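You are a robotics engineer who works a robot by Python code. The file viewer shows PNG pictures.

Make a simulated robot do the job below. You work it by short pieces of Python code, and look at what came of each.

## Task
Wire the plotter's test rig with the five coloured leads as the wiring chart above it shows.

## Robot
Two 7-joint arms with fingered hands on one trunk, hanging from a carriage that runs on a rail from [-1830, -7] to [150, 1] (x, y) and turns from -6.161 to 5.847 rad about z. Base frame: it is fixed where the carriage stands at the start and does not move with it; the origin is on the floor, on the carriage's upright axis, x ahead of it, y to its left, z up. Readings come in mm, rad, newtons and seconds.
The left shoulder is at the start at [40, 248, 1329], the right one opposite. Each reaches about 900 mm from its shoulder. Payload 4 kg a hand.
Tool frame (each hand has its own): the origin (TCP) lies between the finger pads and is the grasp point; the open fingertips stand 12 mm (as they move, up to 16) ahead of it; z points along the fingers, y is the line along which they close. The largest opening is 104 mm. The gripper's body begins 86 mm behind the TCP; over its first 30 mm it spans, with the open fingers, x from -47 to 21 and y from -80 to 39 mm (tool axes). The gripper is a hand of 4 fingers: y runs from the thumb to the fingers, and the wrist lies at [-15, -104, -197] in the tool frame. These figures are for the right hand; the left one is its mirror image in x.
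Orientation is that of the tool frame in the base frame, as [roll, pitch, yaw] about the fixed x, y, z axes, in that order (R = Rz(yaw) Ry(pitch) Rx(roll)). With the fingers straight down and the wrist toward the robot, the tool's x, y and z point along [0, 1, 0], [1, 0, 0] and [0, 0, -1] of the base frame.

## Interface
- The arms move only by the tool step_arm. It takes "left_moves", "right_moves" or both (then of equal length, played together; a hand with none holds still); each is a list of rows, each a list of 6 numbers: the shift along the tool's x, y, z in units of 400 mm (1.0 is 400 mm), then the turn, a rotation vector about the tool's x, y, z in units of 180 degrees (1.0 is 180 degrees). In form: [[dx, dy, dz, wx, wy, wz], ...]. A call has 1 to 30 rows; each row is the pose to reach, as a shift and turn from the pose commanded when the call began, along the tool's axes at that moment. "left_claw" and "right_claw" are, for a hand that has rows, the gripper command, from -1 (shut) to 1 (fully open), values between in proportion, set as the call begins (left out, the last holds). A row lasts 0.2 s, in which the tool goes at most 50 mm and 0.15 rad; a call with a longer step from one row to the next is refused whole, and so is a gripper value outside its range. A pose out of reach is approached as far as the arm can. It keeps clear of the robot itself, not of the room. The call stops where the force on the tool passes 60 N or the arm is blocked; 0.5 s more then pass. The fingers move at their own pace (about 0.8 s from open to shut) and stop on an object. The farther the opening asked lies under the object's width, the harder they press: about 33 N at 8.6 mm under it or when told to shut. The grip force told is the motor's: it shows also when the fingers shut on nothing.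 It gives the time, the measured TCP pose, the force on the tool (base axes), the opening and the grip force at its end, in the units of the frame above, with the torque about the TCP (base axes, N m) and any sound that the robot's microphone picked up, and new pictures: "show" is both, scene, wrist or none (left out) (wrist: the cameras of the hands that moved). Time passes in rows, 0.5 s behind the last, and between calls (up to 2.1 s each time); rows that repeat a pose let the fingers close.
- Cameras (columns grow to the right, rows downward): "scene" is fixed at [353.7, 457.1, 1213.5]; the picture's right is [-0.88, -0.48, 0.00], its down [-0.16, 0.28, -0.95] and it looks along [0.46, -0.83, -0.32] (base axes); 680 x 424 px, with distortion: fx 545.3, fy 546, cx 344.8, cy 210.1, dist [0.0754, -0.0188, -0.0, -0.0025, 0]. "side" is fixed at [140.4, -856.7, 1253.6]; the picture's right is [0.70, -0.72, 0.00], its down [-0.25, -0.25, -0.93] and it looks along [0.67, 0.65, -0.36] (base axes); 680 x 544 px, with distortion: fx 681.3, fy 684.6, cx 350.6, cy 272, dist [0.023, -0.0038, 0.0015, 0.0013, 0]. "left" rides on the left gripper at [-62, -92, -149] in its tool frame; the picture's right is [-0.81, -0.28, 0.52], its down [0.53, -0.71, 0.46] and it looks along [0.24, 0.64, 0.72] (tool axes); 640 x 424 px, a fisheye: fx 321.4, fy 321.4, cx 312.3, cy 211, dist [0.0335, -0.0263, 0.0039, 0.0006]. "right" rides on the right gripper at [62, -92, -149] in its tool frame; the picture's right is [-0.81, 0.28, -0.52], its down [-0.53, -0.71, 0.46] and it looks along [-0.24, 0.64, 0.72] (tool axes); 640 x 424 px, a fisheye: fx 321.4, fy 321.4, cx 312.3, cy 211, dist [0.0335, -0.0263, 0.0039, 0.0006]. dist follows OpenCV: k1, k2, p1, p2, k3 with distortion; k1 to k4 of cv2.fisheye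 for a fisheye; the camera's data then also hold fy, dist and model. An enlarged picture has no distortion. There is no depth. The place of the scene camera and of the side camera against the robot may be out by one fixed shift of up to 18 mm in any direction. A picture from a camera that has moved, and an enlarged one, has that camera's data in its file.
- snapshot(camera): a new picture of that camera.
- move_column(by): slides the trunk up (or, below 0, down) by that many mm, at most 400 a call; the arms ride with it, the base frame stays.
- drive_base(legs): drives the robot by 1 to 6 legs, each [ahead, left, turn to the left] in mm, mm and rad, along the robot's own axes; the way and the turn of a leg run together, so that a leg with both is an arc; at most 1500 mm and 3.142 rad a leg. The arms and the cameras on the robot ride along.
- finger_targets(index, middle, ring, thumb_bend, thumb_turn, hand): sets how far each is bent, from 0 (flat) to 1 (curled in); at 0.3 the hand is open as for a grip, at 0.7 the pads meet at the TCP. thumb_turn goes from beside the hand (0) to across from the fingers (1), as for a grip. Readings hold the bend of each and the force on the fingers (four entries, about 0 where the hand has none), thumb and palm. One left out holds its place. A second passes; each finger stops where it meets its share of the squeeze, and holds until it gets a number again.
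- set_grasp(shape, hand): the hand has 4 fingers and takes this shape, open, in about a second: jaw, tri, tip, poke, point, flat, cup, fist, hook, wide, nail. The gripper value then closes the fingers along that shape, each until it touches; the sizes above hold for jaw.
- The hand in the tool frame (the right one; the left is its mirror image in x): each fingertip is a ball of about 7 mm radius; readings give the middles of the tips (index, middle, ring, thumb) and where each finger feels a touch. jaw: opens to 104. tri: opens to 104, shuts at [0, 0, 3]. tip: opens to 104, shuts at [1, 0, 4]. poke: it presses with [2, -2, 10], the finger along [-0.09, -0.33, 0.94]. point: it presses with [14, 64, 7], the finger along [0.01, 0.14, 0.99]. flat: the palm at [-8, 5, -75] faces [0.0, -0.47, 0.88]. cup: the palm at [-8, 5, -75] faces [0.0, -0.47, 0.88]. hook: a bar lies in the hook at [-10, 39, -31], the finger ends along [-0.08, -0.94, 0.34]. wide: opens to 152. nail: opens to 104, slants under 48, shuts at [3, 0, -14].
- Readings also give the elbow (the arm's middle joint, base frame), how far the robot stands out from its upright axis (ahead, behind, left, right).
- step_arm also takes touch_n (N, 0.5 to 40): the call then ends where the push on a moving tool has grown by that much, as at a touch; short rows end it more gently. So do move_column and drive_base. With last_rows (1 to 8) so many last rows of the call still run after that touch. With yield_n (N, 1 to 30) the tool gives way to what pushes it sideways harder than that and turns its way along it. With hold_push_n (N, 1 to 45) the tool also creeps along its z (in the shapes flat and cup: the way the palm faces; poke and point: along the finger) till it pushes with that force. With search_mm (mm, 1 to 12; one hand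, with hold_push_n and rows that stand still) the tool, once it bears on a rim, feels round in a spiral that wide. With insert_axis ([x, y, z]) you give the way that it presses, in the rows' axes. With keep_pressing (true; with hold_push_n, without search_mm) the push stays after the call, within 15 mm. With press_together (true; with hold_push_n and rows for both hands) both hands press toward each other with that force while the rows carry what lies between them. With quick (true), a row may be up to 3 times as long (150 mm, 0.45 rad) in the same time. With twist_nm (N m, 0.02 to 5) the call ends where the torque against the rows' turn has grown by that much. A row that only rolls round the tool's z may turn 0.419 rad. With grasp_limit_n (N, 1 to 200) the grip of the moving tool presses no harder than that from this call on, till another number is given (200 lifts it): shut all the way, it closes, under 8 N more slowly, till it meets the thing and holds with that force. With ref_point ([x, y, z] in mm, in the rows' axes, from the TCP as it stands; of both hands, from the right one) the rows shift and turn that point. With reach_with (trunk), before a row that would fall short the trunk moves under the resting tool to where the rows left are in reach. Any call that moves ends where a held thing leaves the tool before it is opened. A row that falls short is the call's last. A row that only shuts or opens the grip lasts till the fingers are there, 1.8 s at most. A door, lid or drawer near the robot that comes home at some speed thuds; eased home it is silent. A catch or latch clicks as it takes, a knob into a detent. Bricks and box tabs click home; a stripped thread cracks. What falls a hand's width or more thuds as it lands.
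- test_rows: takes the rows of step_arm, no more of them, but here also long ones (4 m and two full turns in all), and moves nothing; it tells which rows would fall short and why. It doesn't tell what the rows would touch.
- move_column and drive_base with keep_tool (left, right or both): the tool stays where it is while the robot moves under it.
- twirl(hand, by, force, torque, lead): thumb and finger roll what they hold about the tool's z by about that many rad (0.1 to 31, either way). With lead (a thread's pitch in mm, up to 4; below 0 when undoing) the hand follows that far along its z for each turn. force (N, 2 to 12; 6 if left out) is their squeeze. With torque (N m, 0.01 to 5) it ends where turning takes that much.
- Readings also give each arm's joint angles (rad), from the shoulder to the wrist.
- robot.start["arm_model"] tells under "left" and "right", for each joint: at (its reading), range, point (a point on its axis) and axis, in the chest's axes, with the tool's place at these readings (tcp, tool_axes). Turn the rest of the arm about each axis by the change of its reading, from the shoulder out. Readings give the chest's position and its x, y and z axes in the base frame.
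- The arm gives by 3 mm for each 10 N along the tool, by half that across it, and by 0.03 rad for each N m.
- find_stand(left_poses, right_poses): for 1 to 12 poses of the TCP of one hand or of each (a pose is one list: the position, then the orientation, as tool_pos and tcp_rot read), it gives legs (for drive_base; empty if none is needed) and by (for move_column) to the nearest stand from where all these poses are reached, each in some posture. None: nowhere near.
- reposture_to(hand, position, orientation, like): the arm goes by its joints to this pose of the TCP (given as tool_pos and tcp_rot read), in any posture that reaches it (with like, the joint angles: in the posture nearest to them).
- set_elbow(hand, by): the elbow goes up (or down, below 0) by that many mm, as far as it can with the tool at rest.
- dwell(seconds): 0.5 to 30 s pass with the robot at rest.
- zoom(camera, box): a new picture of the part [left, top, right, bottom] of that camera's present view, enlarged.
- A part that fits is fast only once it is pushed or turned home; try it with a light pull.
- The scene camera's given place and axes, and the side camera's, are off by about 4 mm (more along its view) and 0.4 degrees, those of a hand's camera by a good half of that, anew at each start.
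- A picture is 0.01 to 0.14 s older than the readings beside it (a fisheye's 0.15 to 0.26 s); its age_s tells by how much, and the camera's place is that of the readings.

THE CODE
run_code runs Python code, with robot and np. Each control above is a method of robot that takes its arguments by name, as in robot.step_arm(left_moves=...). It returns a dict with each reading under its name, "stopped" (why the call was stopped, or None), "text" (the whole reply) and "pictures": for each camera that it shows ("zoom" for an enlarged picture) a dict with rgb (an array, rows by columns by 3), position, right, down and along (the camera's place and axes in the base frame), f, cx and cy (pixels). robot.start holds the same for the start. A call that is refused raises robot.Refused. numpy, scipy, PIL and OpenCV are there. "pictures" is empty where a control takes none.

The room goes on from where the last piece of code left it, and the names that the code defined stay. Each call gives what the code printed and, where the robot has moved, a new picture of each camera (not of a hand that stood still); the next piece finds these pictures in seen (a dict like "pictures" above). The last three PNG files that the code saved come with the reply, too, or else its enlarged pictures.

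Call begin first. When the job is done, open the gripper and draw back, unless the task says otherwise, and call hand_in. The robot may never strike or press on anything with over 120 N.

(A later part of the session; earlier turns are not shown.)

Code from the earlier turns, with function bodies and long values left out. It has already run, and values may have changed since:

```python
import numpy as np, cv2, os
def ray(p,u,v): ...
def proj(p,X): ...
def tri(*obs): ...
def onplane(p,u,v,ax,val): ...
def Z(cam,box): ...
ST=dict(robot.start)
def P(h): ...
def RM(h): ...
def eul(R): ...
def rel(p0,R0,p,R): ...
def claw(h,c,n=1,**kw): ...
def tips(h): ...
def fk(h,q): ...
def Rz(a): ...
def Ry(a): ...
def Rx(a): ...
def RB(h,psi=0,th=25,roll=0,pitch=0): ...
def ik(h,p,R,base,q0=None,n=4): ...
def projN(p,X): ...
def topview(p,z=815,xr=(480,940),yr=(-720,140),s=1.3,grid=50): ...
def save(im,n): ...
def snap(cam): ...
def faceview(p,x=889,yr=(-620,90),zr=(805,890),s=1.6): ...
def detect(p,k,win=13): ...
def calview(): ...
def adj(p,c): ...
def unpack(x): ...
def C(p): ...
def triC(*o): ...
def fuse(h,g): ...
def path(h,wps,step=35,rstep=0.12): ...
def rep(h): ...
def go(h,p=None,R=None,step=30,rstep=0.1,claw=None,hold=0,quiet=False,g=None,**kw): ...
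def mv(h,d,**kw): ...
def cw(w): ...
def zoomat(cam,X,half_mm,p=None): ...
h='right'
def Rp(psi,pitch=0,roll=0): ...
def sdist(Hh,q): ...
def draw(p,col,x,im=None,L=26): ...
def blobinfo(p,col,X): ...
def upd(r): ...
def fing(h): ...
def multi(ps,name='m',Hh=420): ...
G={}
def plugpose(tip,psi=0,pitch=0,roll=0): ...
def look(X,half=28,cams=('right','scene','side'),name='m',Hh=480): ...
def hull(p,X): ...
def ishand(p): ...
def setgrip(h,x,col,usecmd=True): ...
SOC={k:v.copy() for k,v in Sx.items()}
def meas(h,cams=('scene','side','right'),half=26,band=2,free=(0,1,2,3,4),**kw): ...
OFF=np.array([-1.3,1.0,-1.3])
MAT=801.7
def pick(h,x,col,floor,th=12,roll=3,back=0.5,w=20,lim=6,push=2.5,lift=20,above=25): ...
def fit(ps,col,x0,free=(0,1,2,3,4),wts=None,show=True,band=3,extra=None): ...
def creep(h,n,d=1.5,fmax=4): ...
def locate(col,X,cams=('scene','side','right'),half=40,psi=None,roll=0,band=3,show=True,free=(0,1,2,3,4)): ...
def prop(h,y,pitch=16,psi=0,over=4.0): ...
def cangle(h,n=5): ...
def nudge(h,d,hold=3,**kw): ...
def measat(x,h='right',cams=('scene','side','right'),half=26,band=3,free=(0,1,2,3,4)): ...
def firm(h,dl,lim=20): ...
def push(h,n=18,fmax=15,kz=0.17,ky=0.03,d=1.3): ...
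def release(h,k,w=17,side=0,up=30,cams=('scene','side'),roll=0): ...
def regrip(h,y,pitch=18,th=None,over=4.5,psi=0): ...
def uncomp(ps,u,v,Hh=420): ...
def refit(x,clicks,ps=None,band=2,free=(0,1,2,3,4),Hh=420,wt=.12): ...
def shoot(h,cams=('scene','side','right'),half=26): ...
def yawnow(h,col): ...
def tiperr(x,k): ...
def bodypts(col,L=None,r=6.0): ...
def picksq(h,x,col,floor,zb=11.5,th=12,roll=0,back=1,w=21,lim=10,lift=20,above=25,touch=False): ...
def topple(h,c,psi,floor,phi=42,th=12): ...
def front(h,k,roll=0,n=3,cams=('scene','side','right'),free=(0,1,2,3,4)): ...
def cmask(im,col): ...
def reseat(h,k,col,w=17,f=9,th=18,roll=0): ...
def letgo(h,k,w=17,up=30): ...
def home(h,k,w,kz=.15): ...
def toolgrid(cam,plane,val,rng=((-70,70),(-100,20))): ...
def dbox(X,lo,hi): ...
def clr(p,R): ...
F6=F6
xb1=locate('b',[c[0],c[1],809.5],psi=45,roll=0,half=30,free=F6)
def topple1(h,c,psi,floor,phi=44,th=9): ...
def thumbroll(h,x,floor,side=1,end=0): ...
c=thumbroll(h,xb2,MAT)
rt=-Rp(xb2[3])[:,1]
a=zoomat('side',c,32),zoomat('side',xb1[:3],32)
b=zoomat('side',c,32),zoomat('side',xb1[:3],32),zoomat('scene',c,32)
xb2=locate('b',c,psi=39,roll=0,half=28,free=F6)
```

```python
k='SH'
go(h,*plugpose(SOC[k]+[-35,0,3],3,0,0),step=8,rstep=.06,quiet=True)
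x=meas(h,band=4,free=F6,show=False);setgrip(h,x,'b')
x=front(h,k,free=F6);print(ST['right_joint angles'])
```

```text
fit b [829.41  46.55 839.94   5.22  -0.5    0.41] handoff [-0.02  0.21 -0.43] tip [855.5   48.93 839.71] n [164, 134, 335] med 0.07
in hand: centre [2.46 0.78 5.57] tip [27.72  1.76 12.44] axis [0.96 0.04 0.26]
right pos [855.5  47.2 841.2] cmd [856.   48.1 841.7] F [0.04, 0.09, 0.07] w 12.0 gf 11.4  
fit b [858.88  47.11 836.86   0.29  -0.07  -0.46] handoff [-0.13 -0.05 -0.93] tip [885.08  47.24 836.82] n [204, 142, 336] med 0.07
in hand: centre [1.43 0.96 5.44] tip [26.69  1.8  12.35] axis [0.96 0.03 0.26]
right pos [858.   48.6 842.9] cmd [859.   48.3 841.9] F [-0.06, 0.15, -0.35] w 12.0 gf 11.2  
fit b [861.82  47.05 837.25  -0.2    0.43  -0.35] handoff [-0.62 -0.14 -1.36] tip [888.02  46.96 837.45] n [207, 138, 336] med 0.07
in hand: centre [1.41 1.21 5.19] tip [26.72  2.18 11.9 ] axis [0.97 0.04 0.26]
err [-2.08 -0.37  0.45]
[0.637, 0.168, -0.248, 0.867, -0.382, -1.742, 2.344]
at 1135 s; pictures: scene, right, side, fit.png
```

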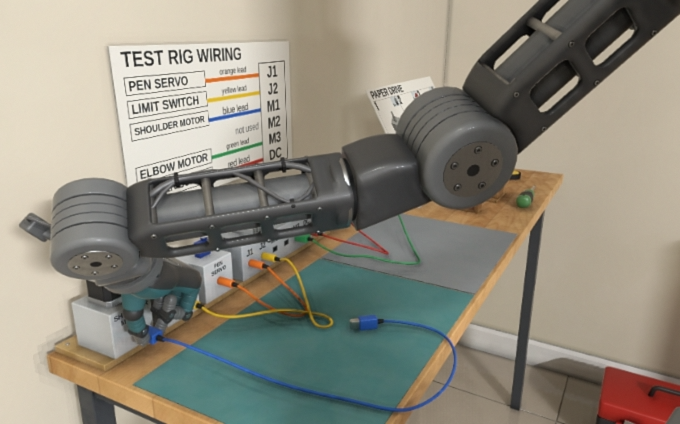

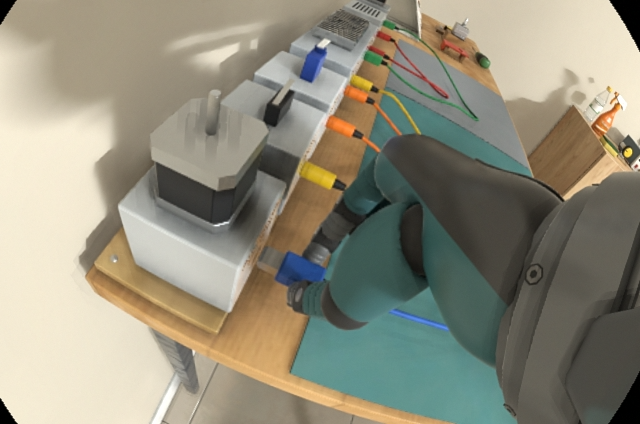

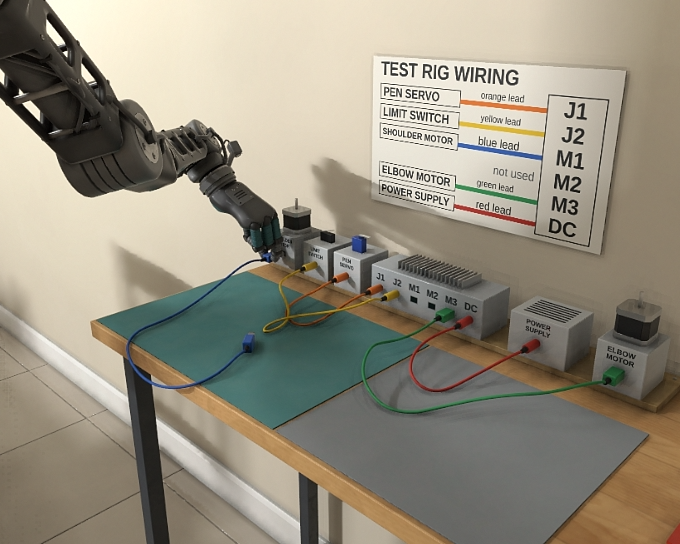

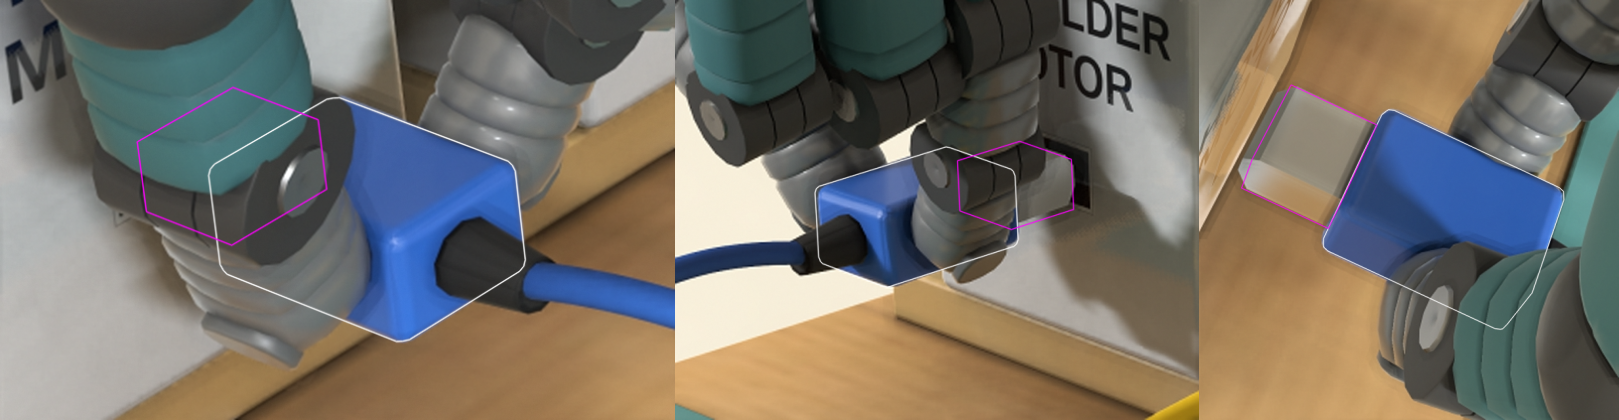

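```python
e=tiperr(x,k);nudge(h,[0,-e[1],-e[2]*.8])
G['zc']=0;print(push(h,7,2,d=1.1))
x=meas(h,band=2.5,free=F6);print(tiperr(x,k))
```

```text
[859.   48.6 841.5] [858.6  49.  842.4] [ 0.11 -0.22 -0.08] 12.0 10.7  
  [860.1  48.6 841.5] [859.6  48.2 843. ] [-0.15 -0.26 -0.13] 12.0 10.6  
  [861.2  48.7 841.5] [860.7  47.2 842.3] [-0.06 -0.38 -0.44] 12.0 10.7  
  [862.3  48.7 841.5] [861.2  48.6 840.3] [ 0.13 -0.22 -0.54] 12.0 10.7  
  [863.4  48.7 841.5] [863.4  47.5 842.2] [-0.3  -0.27 -0.06] 12.0 10.8  
  [864.5  48.7 841.6] [863.4  48.2 841.3] [-1.66 -0.63  0.  ] 12.0 10.9  
  [865.6  48.7 841.8] [863.7  48.7 841.4] [-2.76 -1.05 -0.65] 12.0 10.9  
force
fit b [867.12  47.53 836.36  -0.38  -0.36  -0.15] handoff [ 0.43 -0.52 -2.47] tip [893.32  47.35 836.2 ] n [210, 136, 334] med 0.08
[ 3.22  0.02 -0.8 ]
at 1142 s; pictures: scene, right, side, fit.png
```

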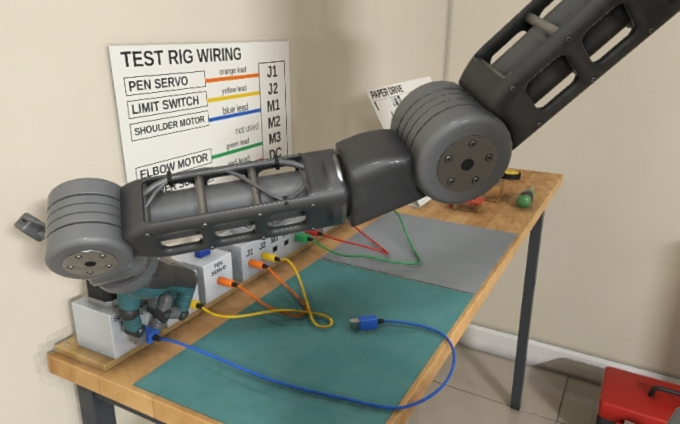

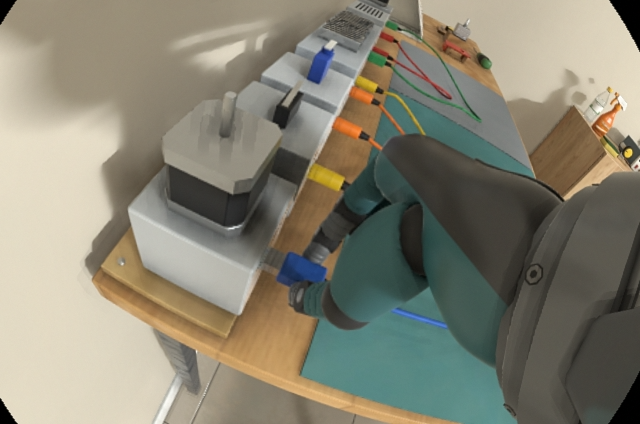

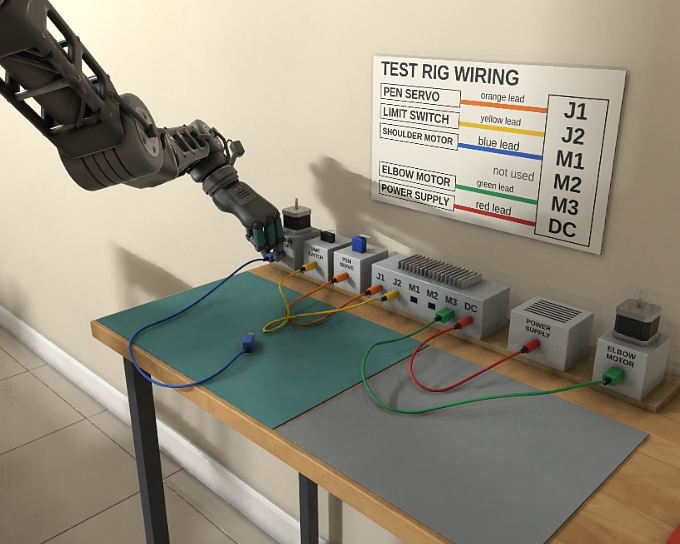

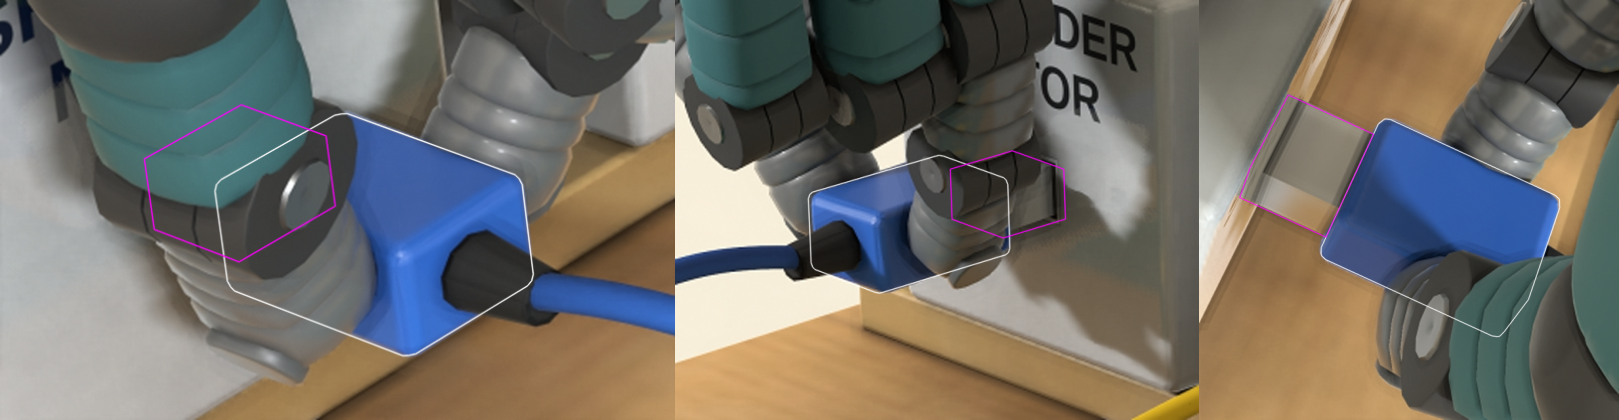

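```python
def push2(h,n=20,fmax=15,kz=.13,d=1.3,F=None):
    F=np.zeros(3) if F is None else F;G.setdefault('zc',0)
    db=lambda f:np.sign(f)*max(0,abs(f)-.8)
    for i in range(n):
        dz=max(0,kz*-F[0]-G['zc']);G['zc']+=dz
        side=np.hypot(F[1],F[2])
        r,F=nudge(h,[d if side<2.5 else .3,.25*db(F[1]),dz+.3*db(F[2])],hold=2)
        if 'snap' in ST['_snd'] or 'click' in ST['_snd']:return 'snap'
        if r['stopped']:return 'stopped'
        if -F[0]>fmax or np.hypot(F[1],F[2])>5:return 'force'
    return 'n'
def home2(h,k,w):
    go(h,claw=-1,hold=3,grasp_limit_n=20,quiet=True)
    res_=push2(h,22,16);print(res_);fing(h)
    if res_=='snap':
        print(push2(h,5,12,d=1.1));letgo(h,k,w)
    else: shoot(h)
    return res_
print(home2(h,k,22))
```

```text
[866.9  48.7 841.8] [865.   47.4 841.6] [-3.3  -1.25  0.24] 10.9 19.0  
  [868.2  48.6 841.9] [865.8  48.2 840.3] [-4.6  -1.36  0.18] 10.9 19.3  
  [869.5  48.4 842.1] [868.5  49.5 841. ] [-3.48 -0.03  0.19] 10.9 19.0  
  [870.8  48.4 842.1] [868.7  48.9 841.1] [-4.87 -1.07  0.29] 10.9 19.2  
  [872.1  48.4 842.1] [868.4  47.3 842.2] [-6.35 -0.8   0.43] 10.9 18.7  
  [873.4  48.4 842.3] [869.2  48.2 840.3] [-8.16 -0.26  0.74] 10.9 19.1  
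  [874.7  48.4 842.6] [870.4  47.8 841.7] [-9.37 -0.92  1.1 ] 10.9 19.2  
  [876.   48.3 842.8] [870.7  47.6 841.7] [-9.74 -0.89  1.32] 10.9 19.1  
  [877.3  48.3 843. ] [869.7  48.7 841.9] [-12.12  -0.82   1.57] 10.9 19.2  
  [878.6  48.3 843.6] [874.5  47.8 842. ] [-9.94 -0.76  0.72] 10.9 18.5  heard: snap
snap
 tips [[0.6, 12.7, 4.4], [1.7, -12.8, 3.0]] touch [[0.9, 9.1, 4.1], None, None, [1.6, -7.4, 2.8]] [18.5, 0.0, 0.0, 0.0, 18.4, 0.1] [0.65, 1.0, 1.0, 0.65, 1.0]
  [879.7  48.3 843.6] [874.8  48.  842. ] [-10.65  -0.35   0.65] 10.9 18.5  
  [880.8  48.3 843.6] [875.   48.  841.9] [-11.42   0.2    1.23] 10.9 18.5  
  [881.9  48.3 843.7] [875.6  48.2 842. ] [-13.94   0.11   1.47] 10.9 18.8  
force
  [878.9  48.4 843.7] [875.3  50.3 841.4] [-8.17 -0.44 -1.26] 10.8 18.4  
  [875.9  48.2 842.9] [874.2  48.3 842.6] [-5.06 -0.22  0.34] 10.8 18.5  
  [873.8  48.2 842.6] [873.7  47.9 842.9] [-0.97  0.69 -2.24] 10.9 17.6  
 tips [[0.7, 19.7, 4.0], [0.3, -19.5, 3.7]] touch None [0.0, 0.0, 0.0, 0.0, 0.0, 0.0] [0.6, 0.93, 0.95, 0.6, 1.0]
right pos [824.4  46.7 903. ] cmd [823.6  47.2 903.3] F [0.8, -0.4, 0.7] w 24.4 gf 0.1  
fit b [877.15  47.69 837.29  -0.94  -0.33   0.  ] handoff [-1.3  1.  -1.3] tip [903.35  47.26 837.14] n [385, 265] med 0.14
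gap to face -0.06242976877786077
snap
at 1164 s; pictures: scene, right, side, fit.png
```

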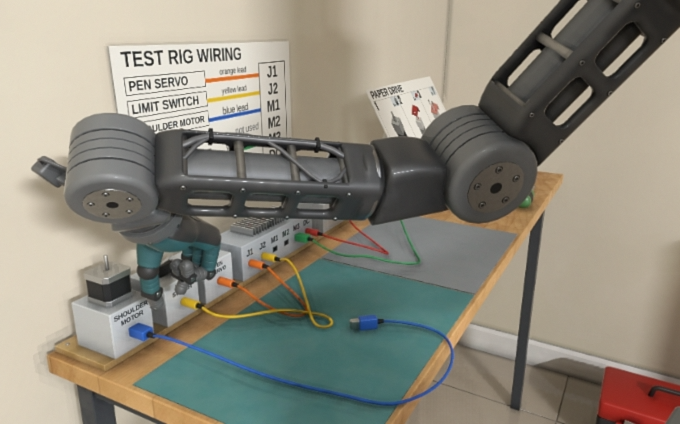

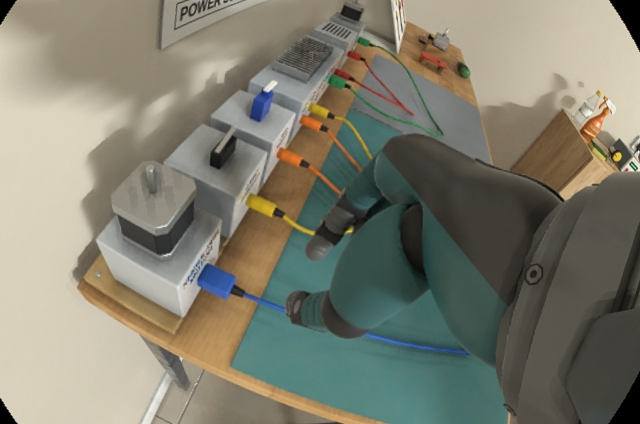

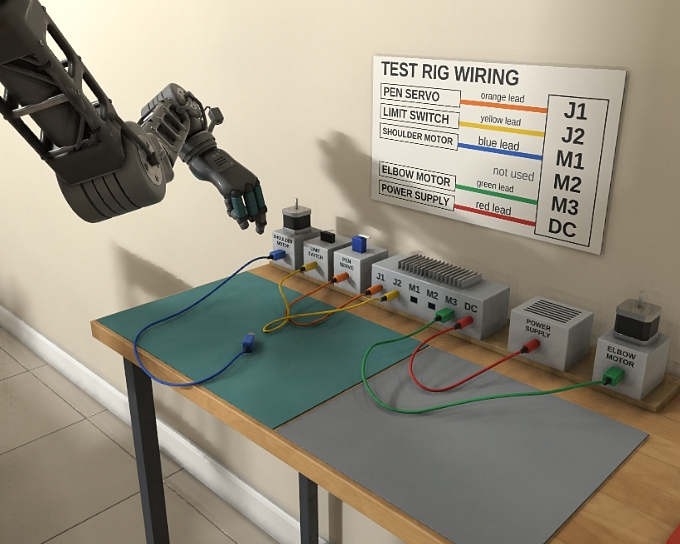

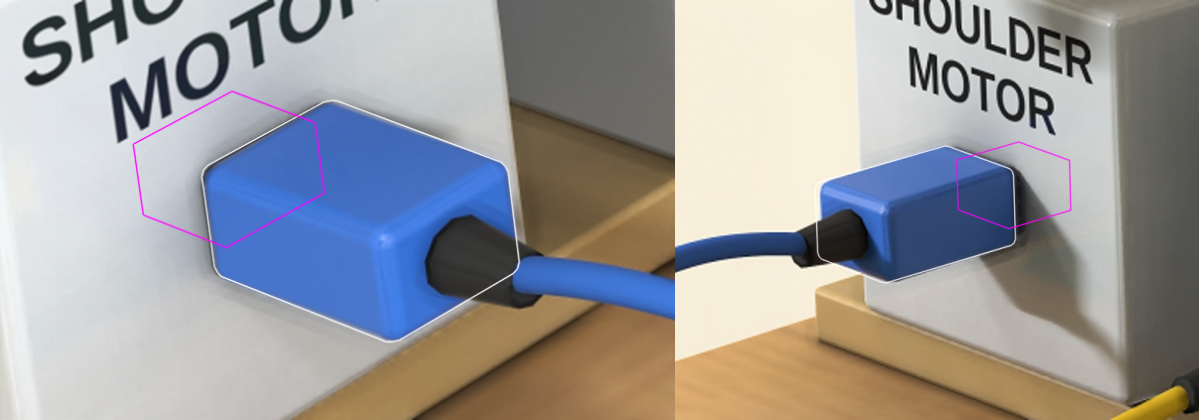

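```python
go(h,[700,-80,905],RB(h,35,12,0),claw=cw(55),quiet=True)
go(h,[640,-140,865],RB(h,54,12,0),hold=2)
xb1=locate('b',[657,-150,811.7],psi=54,roll=90,half=28,free=F6)
```

```text
right pos [ 639.3 -139.4  865.5] cmd [ 639.8 -139.8  865.1] F [-0.02, -0.14, 0.1] w 56.7 gf 0.0  
[[655.6, -152.2, 811.7], [659.5, -148.3, 811.7], [655.3, -152.8, 811.7]]
fit b [ 655.98 -151.61  811.81   40.81   -0.69   90.19] handoff [-1.12 -0.58  1.03] tip [ 675.81 -134.49  811.49] n [344, 318, 356] med 0.11
at 1167 s; pictures: scene, right, side, fit.png
```

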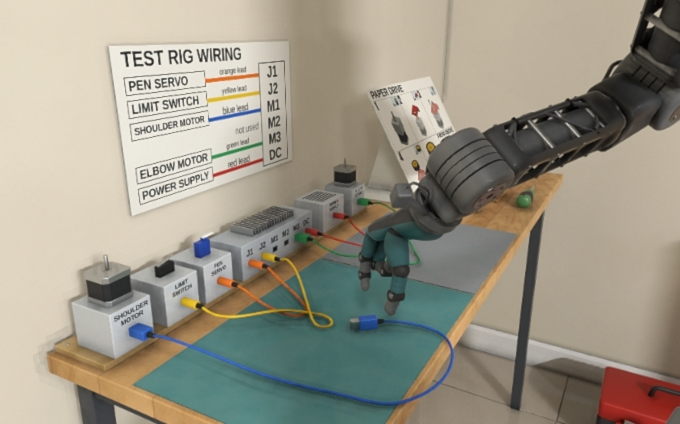

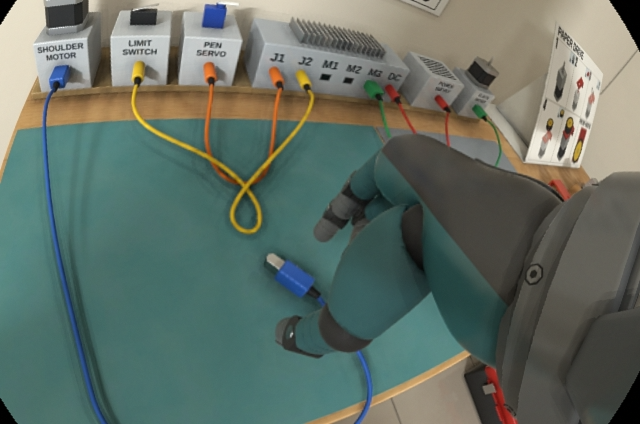

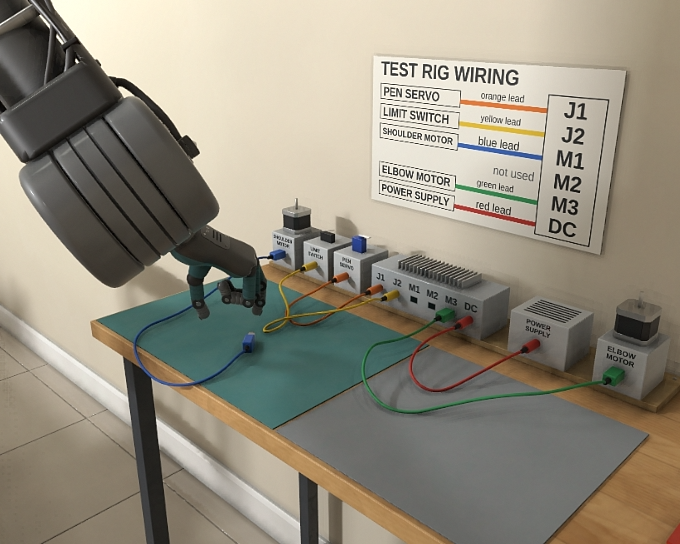

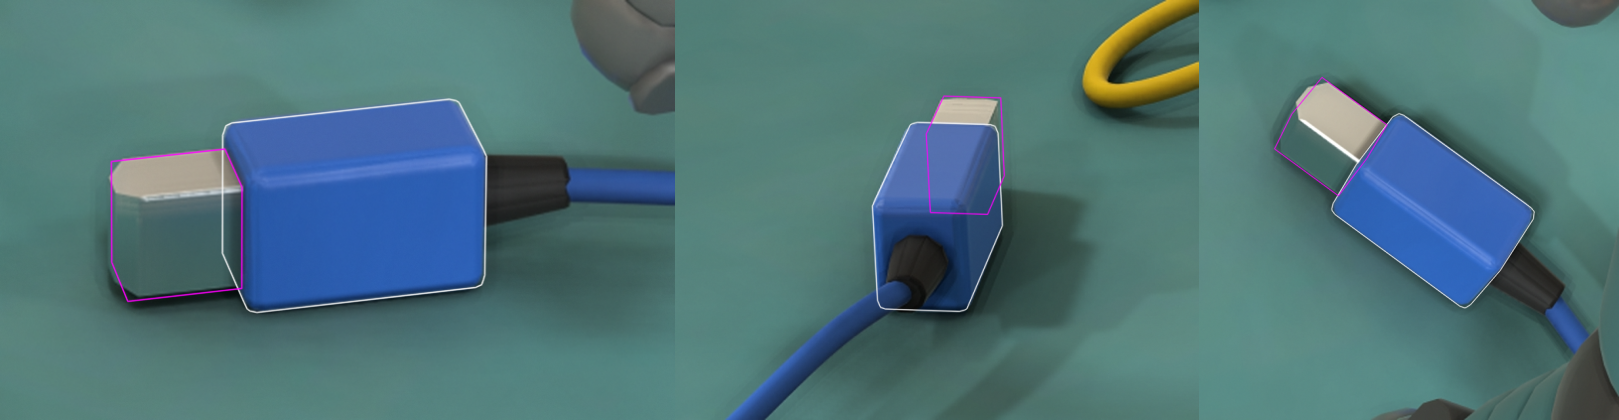

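```python
print(ST['right_elbow'],ST['right_joint angles'])
c=thumbroll(h,xb1,MAT,side=-1,end=-4)
print(ST['right_elbow'],ST['right_joint angles'])
```

```text
[361.4, -424.1, 1130.7] [-0.723, 0.742, 0.005, 2.278, -0.14, -1.405, 1.929]
right pos [ 638.9 -135.2  820.1] cmd [ 640.6 -135.4  820.8] F [0.8, -0.7, 0.3] w 56.7 gf 0.1  
right pos [ 638.3 -131.3  823. ] cmd [ 638.  -132.3  823.7] F [0.1, -0.5, -0.1] w 56.7 gf 0.1  
right pos [ 634.7 -128.7  825.3] cmd [ 635.  -128.9  825.8] F [0.7, -0.9, 0.4] w 56.7 gf 0.0  
right pos [ 632.3 -125.   826.8] cmd [ 632.4 -125.9  826.7] F [0.3, 0.2, 0.9] w 56.7 gf 0.0  
right pos [ 631.  -122.4  826.1] cmd [ 630.5 -123.6  827.2] F [0.2, -0.6, 0.5] w 56.5 gf 0.1  
[344.1, -384.7, 1083.2] [-0.562, 0.595, -0.106, 2.154, -0.192, -1.524, 2.039]
at 1179 s; pictures: scene, right, side, m.png
```

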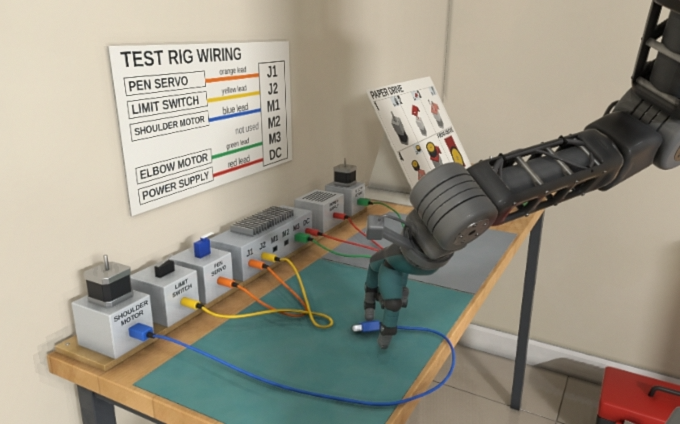

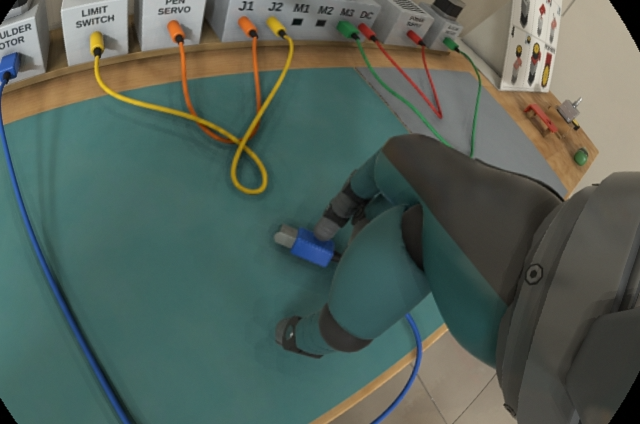

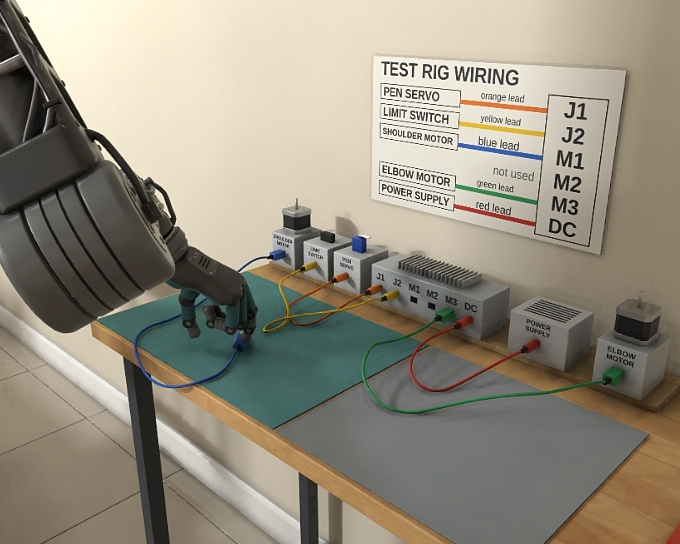

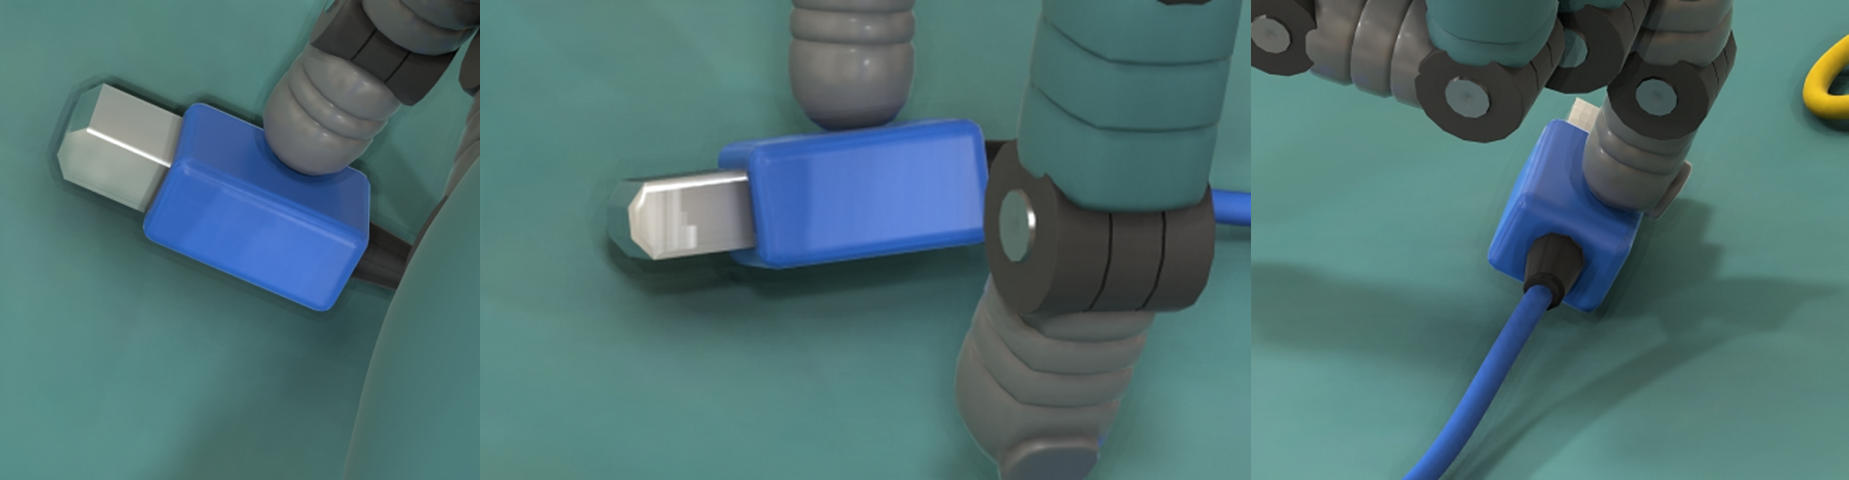

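```python
rt=Rp(xb1[3])[:,1]
mv(h,rt*8.5+[0,0,.3],step=.8,touch_n=2.5);r=mv(h,[0,0,-3],step=.5,touch_n=1.5,hold=2);fing(h)
upd(robot.dwell(seconds=2))
mv(h,[0,0,12],step=1,hold=3,quiet=True);mv(h,[0,0,15],step=5,quiet=True)
go(h,[c[0],c[1],860],RB(h,45,15,1.5),claw=cw(25),step=8,hold=3)
xb1=locate('b',c,psi=48,roll=0,half=28,free=F6)
```

```text
right pos [ 626.3 -116.3  828.2] cmd [ 624.9 -117.2  827.5] F [0.0, -0.4, -0.2] w 56.4 gf 0.1  
right pos [ 626.2 -116.1  827.7] cmd [ 624.9 -117.2  827.5] F [0.4, -0.8, 0.9] w 55.9 gf 0.1 STOP: stopped in row 5 (right hand): the force on the tool changed by as much as was asked; the commanded pose now lies on the row's line, as far along as the tool got 
 tips [[-0.5, 35.4, 3.7], [-0.5, -35.9, 3.4]] touch [[-1.3, 36.6, 9.7], None, None, None] [1.2, 0.0, 0.0, 0.0, 0.0, 0.1] [0.48, 0.93, 0.95, 0.48, 1.0]
right pos [ 646.3 -139.8  860. ] cmd [ 646.  -139.9  860. ] F [0.32, -0.22, 0.02] w 25.6 gf 0.0  
[[644.6, -139.0, 809.2], [647.4, -132.8, 809.2], [646.1, -133.0, 809.2]]
fit b [ 644.2  -136.68  810.54   42.16   -3.25   -0.62] handoff [-0.5   1.29  3.54] tip [ 663.59 -119.13  809.05] n [340, 335, 292] med 0.06
at 1191 s; pictures: scene, right, side, fit.png
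```

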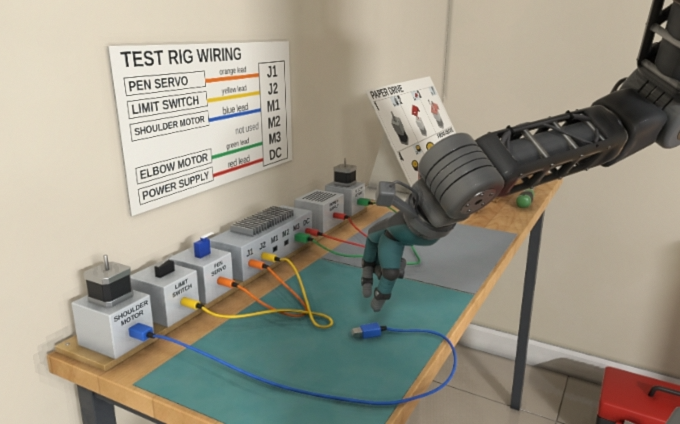

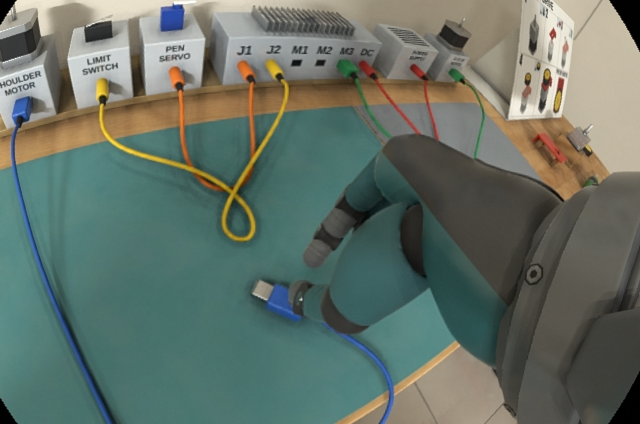

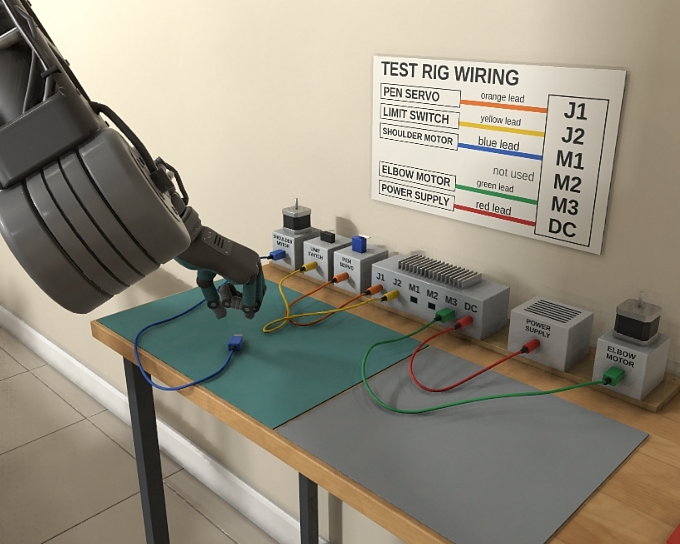

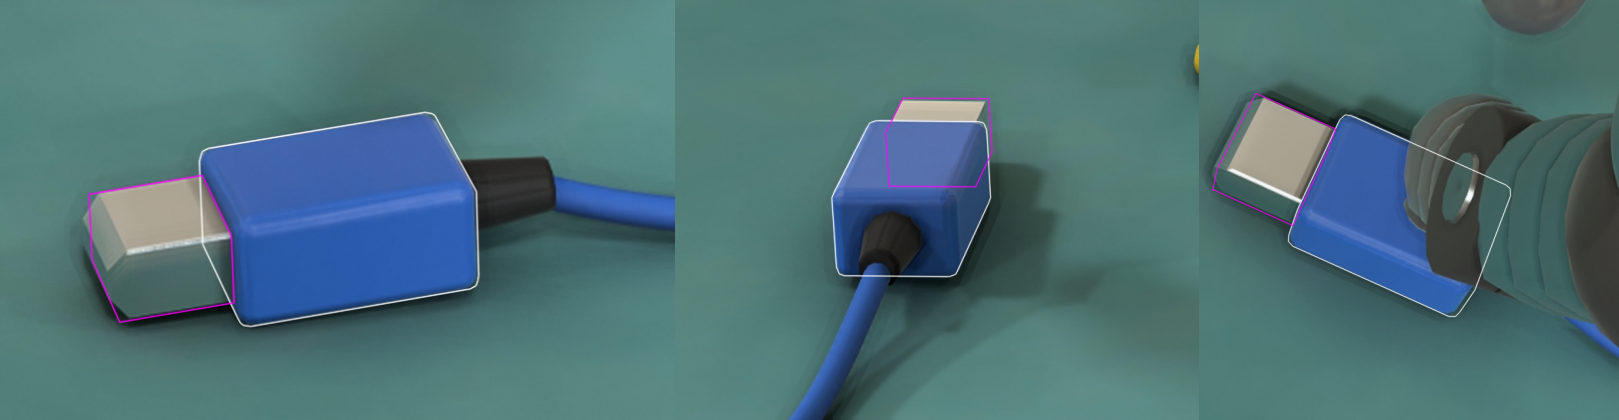

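```python
ok=picksq(h,xb1,'b',MAT,zb=9,th=14,roll=1.5,back=1.5,w=25,lim=11,touch=True);print(ok)
x=meas(h,band=4,free=F6,show=False);setgrip(h,x,'b')
k='M1'
go(h,*plugpose([730,-235,860],20,0,0),step=10,rstep=.06,quiet=True)
go(h,*plugpose(SOC[k]+[-38,-4,14],0,0,0),step=10,rstep=.06,hold=2);print(ST['right_joint angles'])
x=meas(h,band=4,free=F6);setgrip(h,x,'b');cangle(h,2)
```

```text
right pos [ 643.4 -138.6  814.2] cmd [ 642.3 -138.7  814.2] F [0.5, 0.2, 1.8] w 26.8 gf 0.0 STOP: stopped in row 6 (right hand): the force on the tool changed by as much as was asked; the commanded pose now lies on the row's line, as far along as the tool got 
 tips [[-0.4, 20.1, 3.3], [0.6, -21.9, 2.8]] touch [[-5.7, 21.4, 10.7], None, None, None] [1.3, 0.0, 0.1, 0.0, 0.1, 0.0] [0.6, 0.93, 0.95, 0.6, 1.0]
 touch [[-0.2, 8.0, 5.2], [-0.3, -9.8, 3.6]] tips [[0.7, 12.4, 5.6], [-0.4, -16.5, 3.0]] ang [-5.  5.] w 10.1 N 6.0
right pos [ 643.6 -138.   834.5] cmd [ 642.3 -138.7  834.6] F [-0.3, -0.5, 0.3] w 10.1 gf 4.2  
 tips [[0.7, 12.4, 5.6], [0.5, -14.4, 2.6]] touch [[1.6, 6.7, 5.0], None, None, [0.0, -10.1, 2.6]] [5.0, 0.0, 0.0, 0.1, 5.0, 0.0] [0.64, 1.0, 1.0, 0.64, 1.0]
True
fit b [ 643.16 -135.56  830.94   42.06   -2.53    1.95] handoff [ 0.26 -0.02 -0.8 ] tip [ 662.6  -118.03  829.78] n [174, 182, 345] med 0.08
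in hand: centre [ 1.76 -1.61  4.26] tip [26.88 -1.53 11.71] axis [0.96 0.   0.28]
right pos [ 824.4 -260.7  854.7] cmd [ 824.4 -261.   854.6] F [0.28, -0.09, 0.28] w 9.3 gf 5.2  
[-0.126, 0.606, 0.176, 1.602, -0.08, -1.686, 2.154]
fit b [ 827.63 -260.51  849.92    0.68   -0.81    0.41] handoff [-0.7   1.46 -1.33] tip [ 853.83 -260.2   849.55] n [176, 135, 341] med 0.08
in hand: centre [ 1.76 -0.49  5.42] tip [26.78 -0.69 13.2 ] axis [ 0.95 -0.01  0.3 ]
 touch [[0.0, 7.8, 4.8], [-0.0, -8.6, 3.0]] tips [[-0.1, 11.6, 4.7], [0.5, -14.4, 2.6]] ang [1. 4.] w 9.3 N 5.4
at 1207 s; pictures: scene, right, side, fit.png
```

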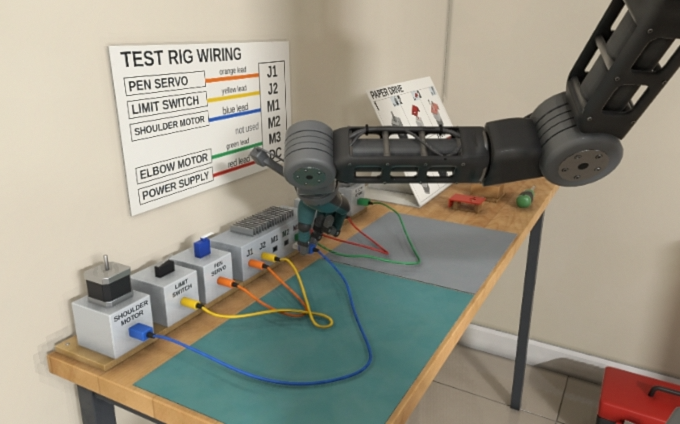

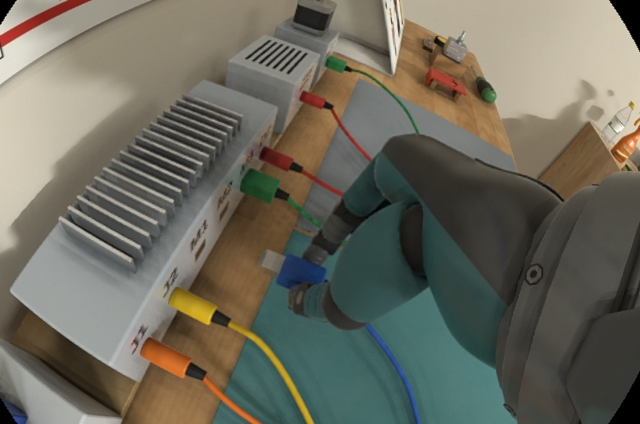

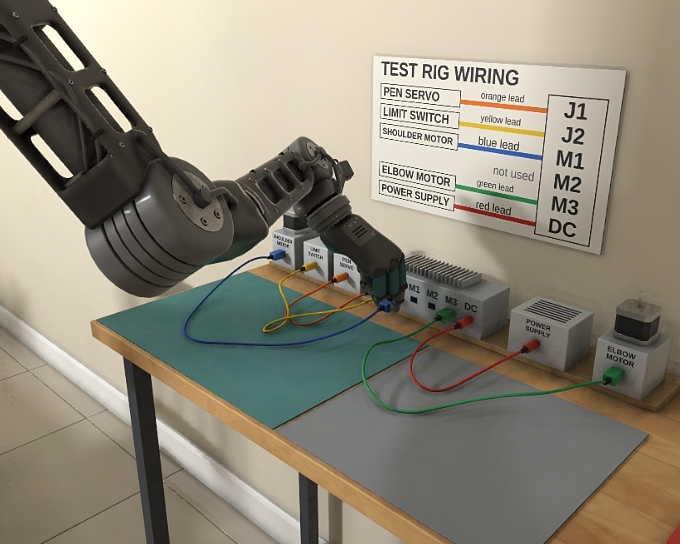

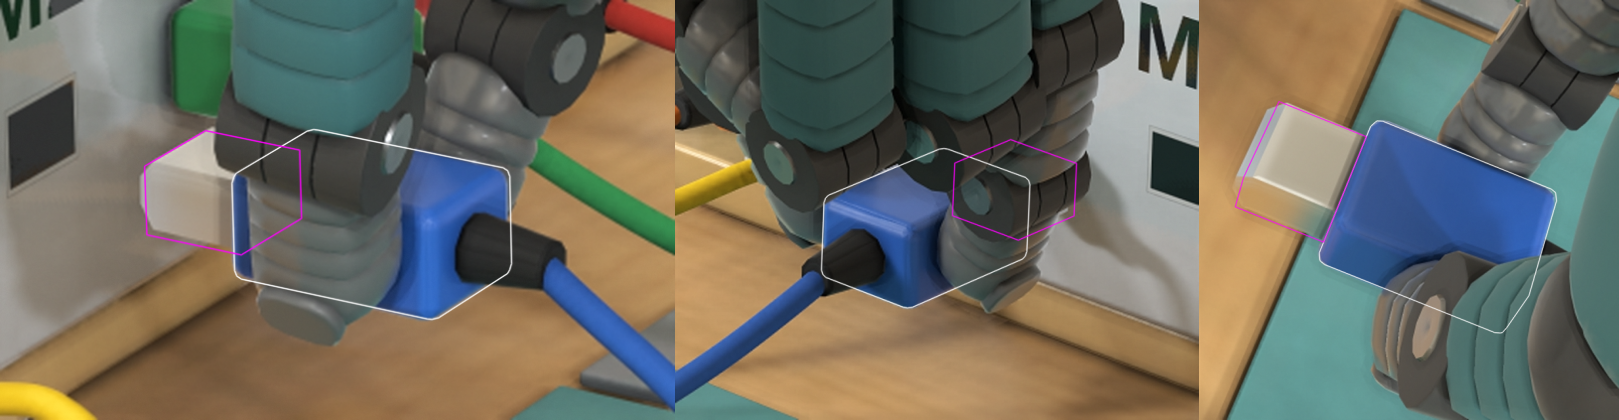

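```python
go(h,claw=-1,hold=6,grasp_limit_n=11.5);cangle(h,2)
x=meas(h,band=3,free=F6,show=False);setgrip(h,x,'b')
x=front(h,k,free=F6);fing(h)
```

```text
right pos [ 824.5 -260.7  854.8] cmd [ 824.4 -261.   854.6] F [0.06, -0.18, -0.08] w 9.3 gf 4.5  
 touch [[-0.4, 8.0, 4.6], [0.2, -9.4, 3.1]] tips [[-0.1, 11.6, 4.7], [0.5, -14.4, 2.6]] ang [-2.  6.] w 9.3 N 5.4
fit b [ 827.73 -260.53  850.01    0.62   -0.66    0.43] handoff [-0.7   1.32 -1.57] tip [ 853.93 -260.25  849.71] n [179, 133, 343] med 0.08
in hand: centre [ 1.88 -0.47  5.36] tip [26.92 -0.65 13.07] axis [ 0.96 -0.01  0.29]
right pos [ 858.8 -257.   842.4] cmd [ 857.9 -255.9  841.6] F [-0.45, 0.39, 0.11] w 10.2 gf 4.9  
fit b [ 861.94 -256.22  837.36   -0.75   -0.73    0.92] handoff [-1.26  1.91 -3.53] tip [ 888.14 -256.56  837.03] n [180, 133, 351] med 0.08
in hand: centre [2.6  0.26 5.21] tip [27.54  0.43 13.24] axis [0.95 0.01 0.31]
right pos [ 860.2 -255.   840.7] cmd [ 859.2 -255.   841.2] F [0.12, -0.03, -0.5] w 10.2 gf 5.3  
fit b [ 863.01 -254.72  837.51    0.18    0.06    0.23] handoff [-0.59  0.7  -1.9 ] tip [ 889.21 -254.64  837.54] n [172, 134, 350] med 0.08
in hand: centre [ 2.46 -0.41  4.67] tip [27.43 -0.4  12.62] axis [0.95 0.   0.3 ]
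right pos [ 859.4 -254.4  841.4] cmd [ 859.5 -255.8  840.7] F [0.22, -0.2, 0.62] w 10.2 gf 5.5  
fit b [ 863.51 -255.73  836.37    0.2     0.2    -0.03] handoff [-0.8   0.95 -1.05] tip [ 889.71 -255.64  836.46] n [168, 137, 348] med 0.08
in hand: centre [ 2.45 -0.21  5.33] tip [27.45 -0.27 13.19] axis [ 0.95 -0.    0.3 ]
err [-1.8  -0.15 -0.54]
 tips [[-0.3, 12.7, 5.1], [0.5, -14.4, 2.6]] touch [[-0.5, 7.1, 3.7], None, None, [0.1, -9.3, 2.3]] [5.8, 0.0, 0.0, 0.1, 5.9, 0.1] [0.64, 1.0, 1.0, 0.64, 1.0]
at 1214 s; pictures: scene, right, side, fit.png
```

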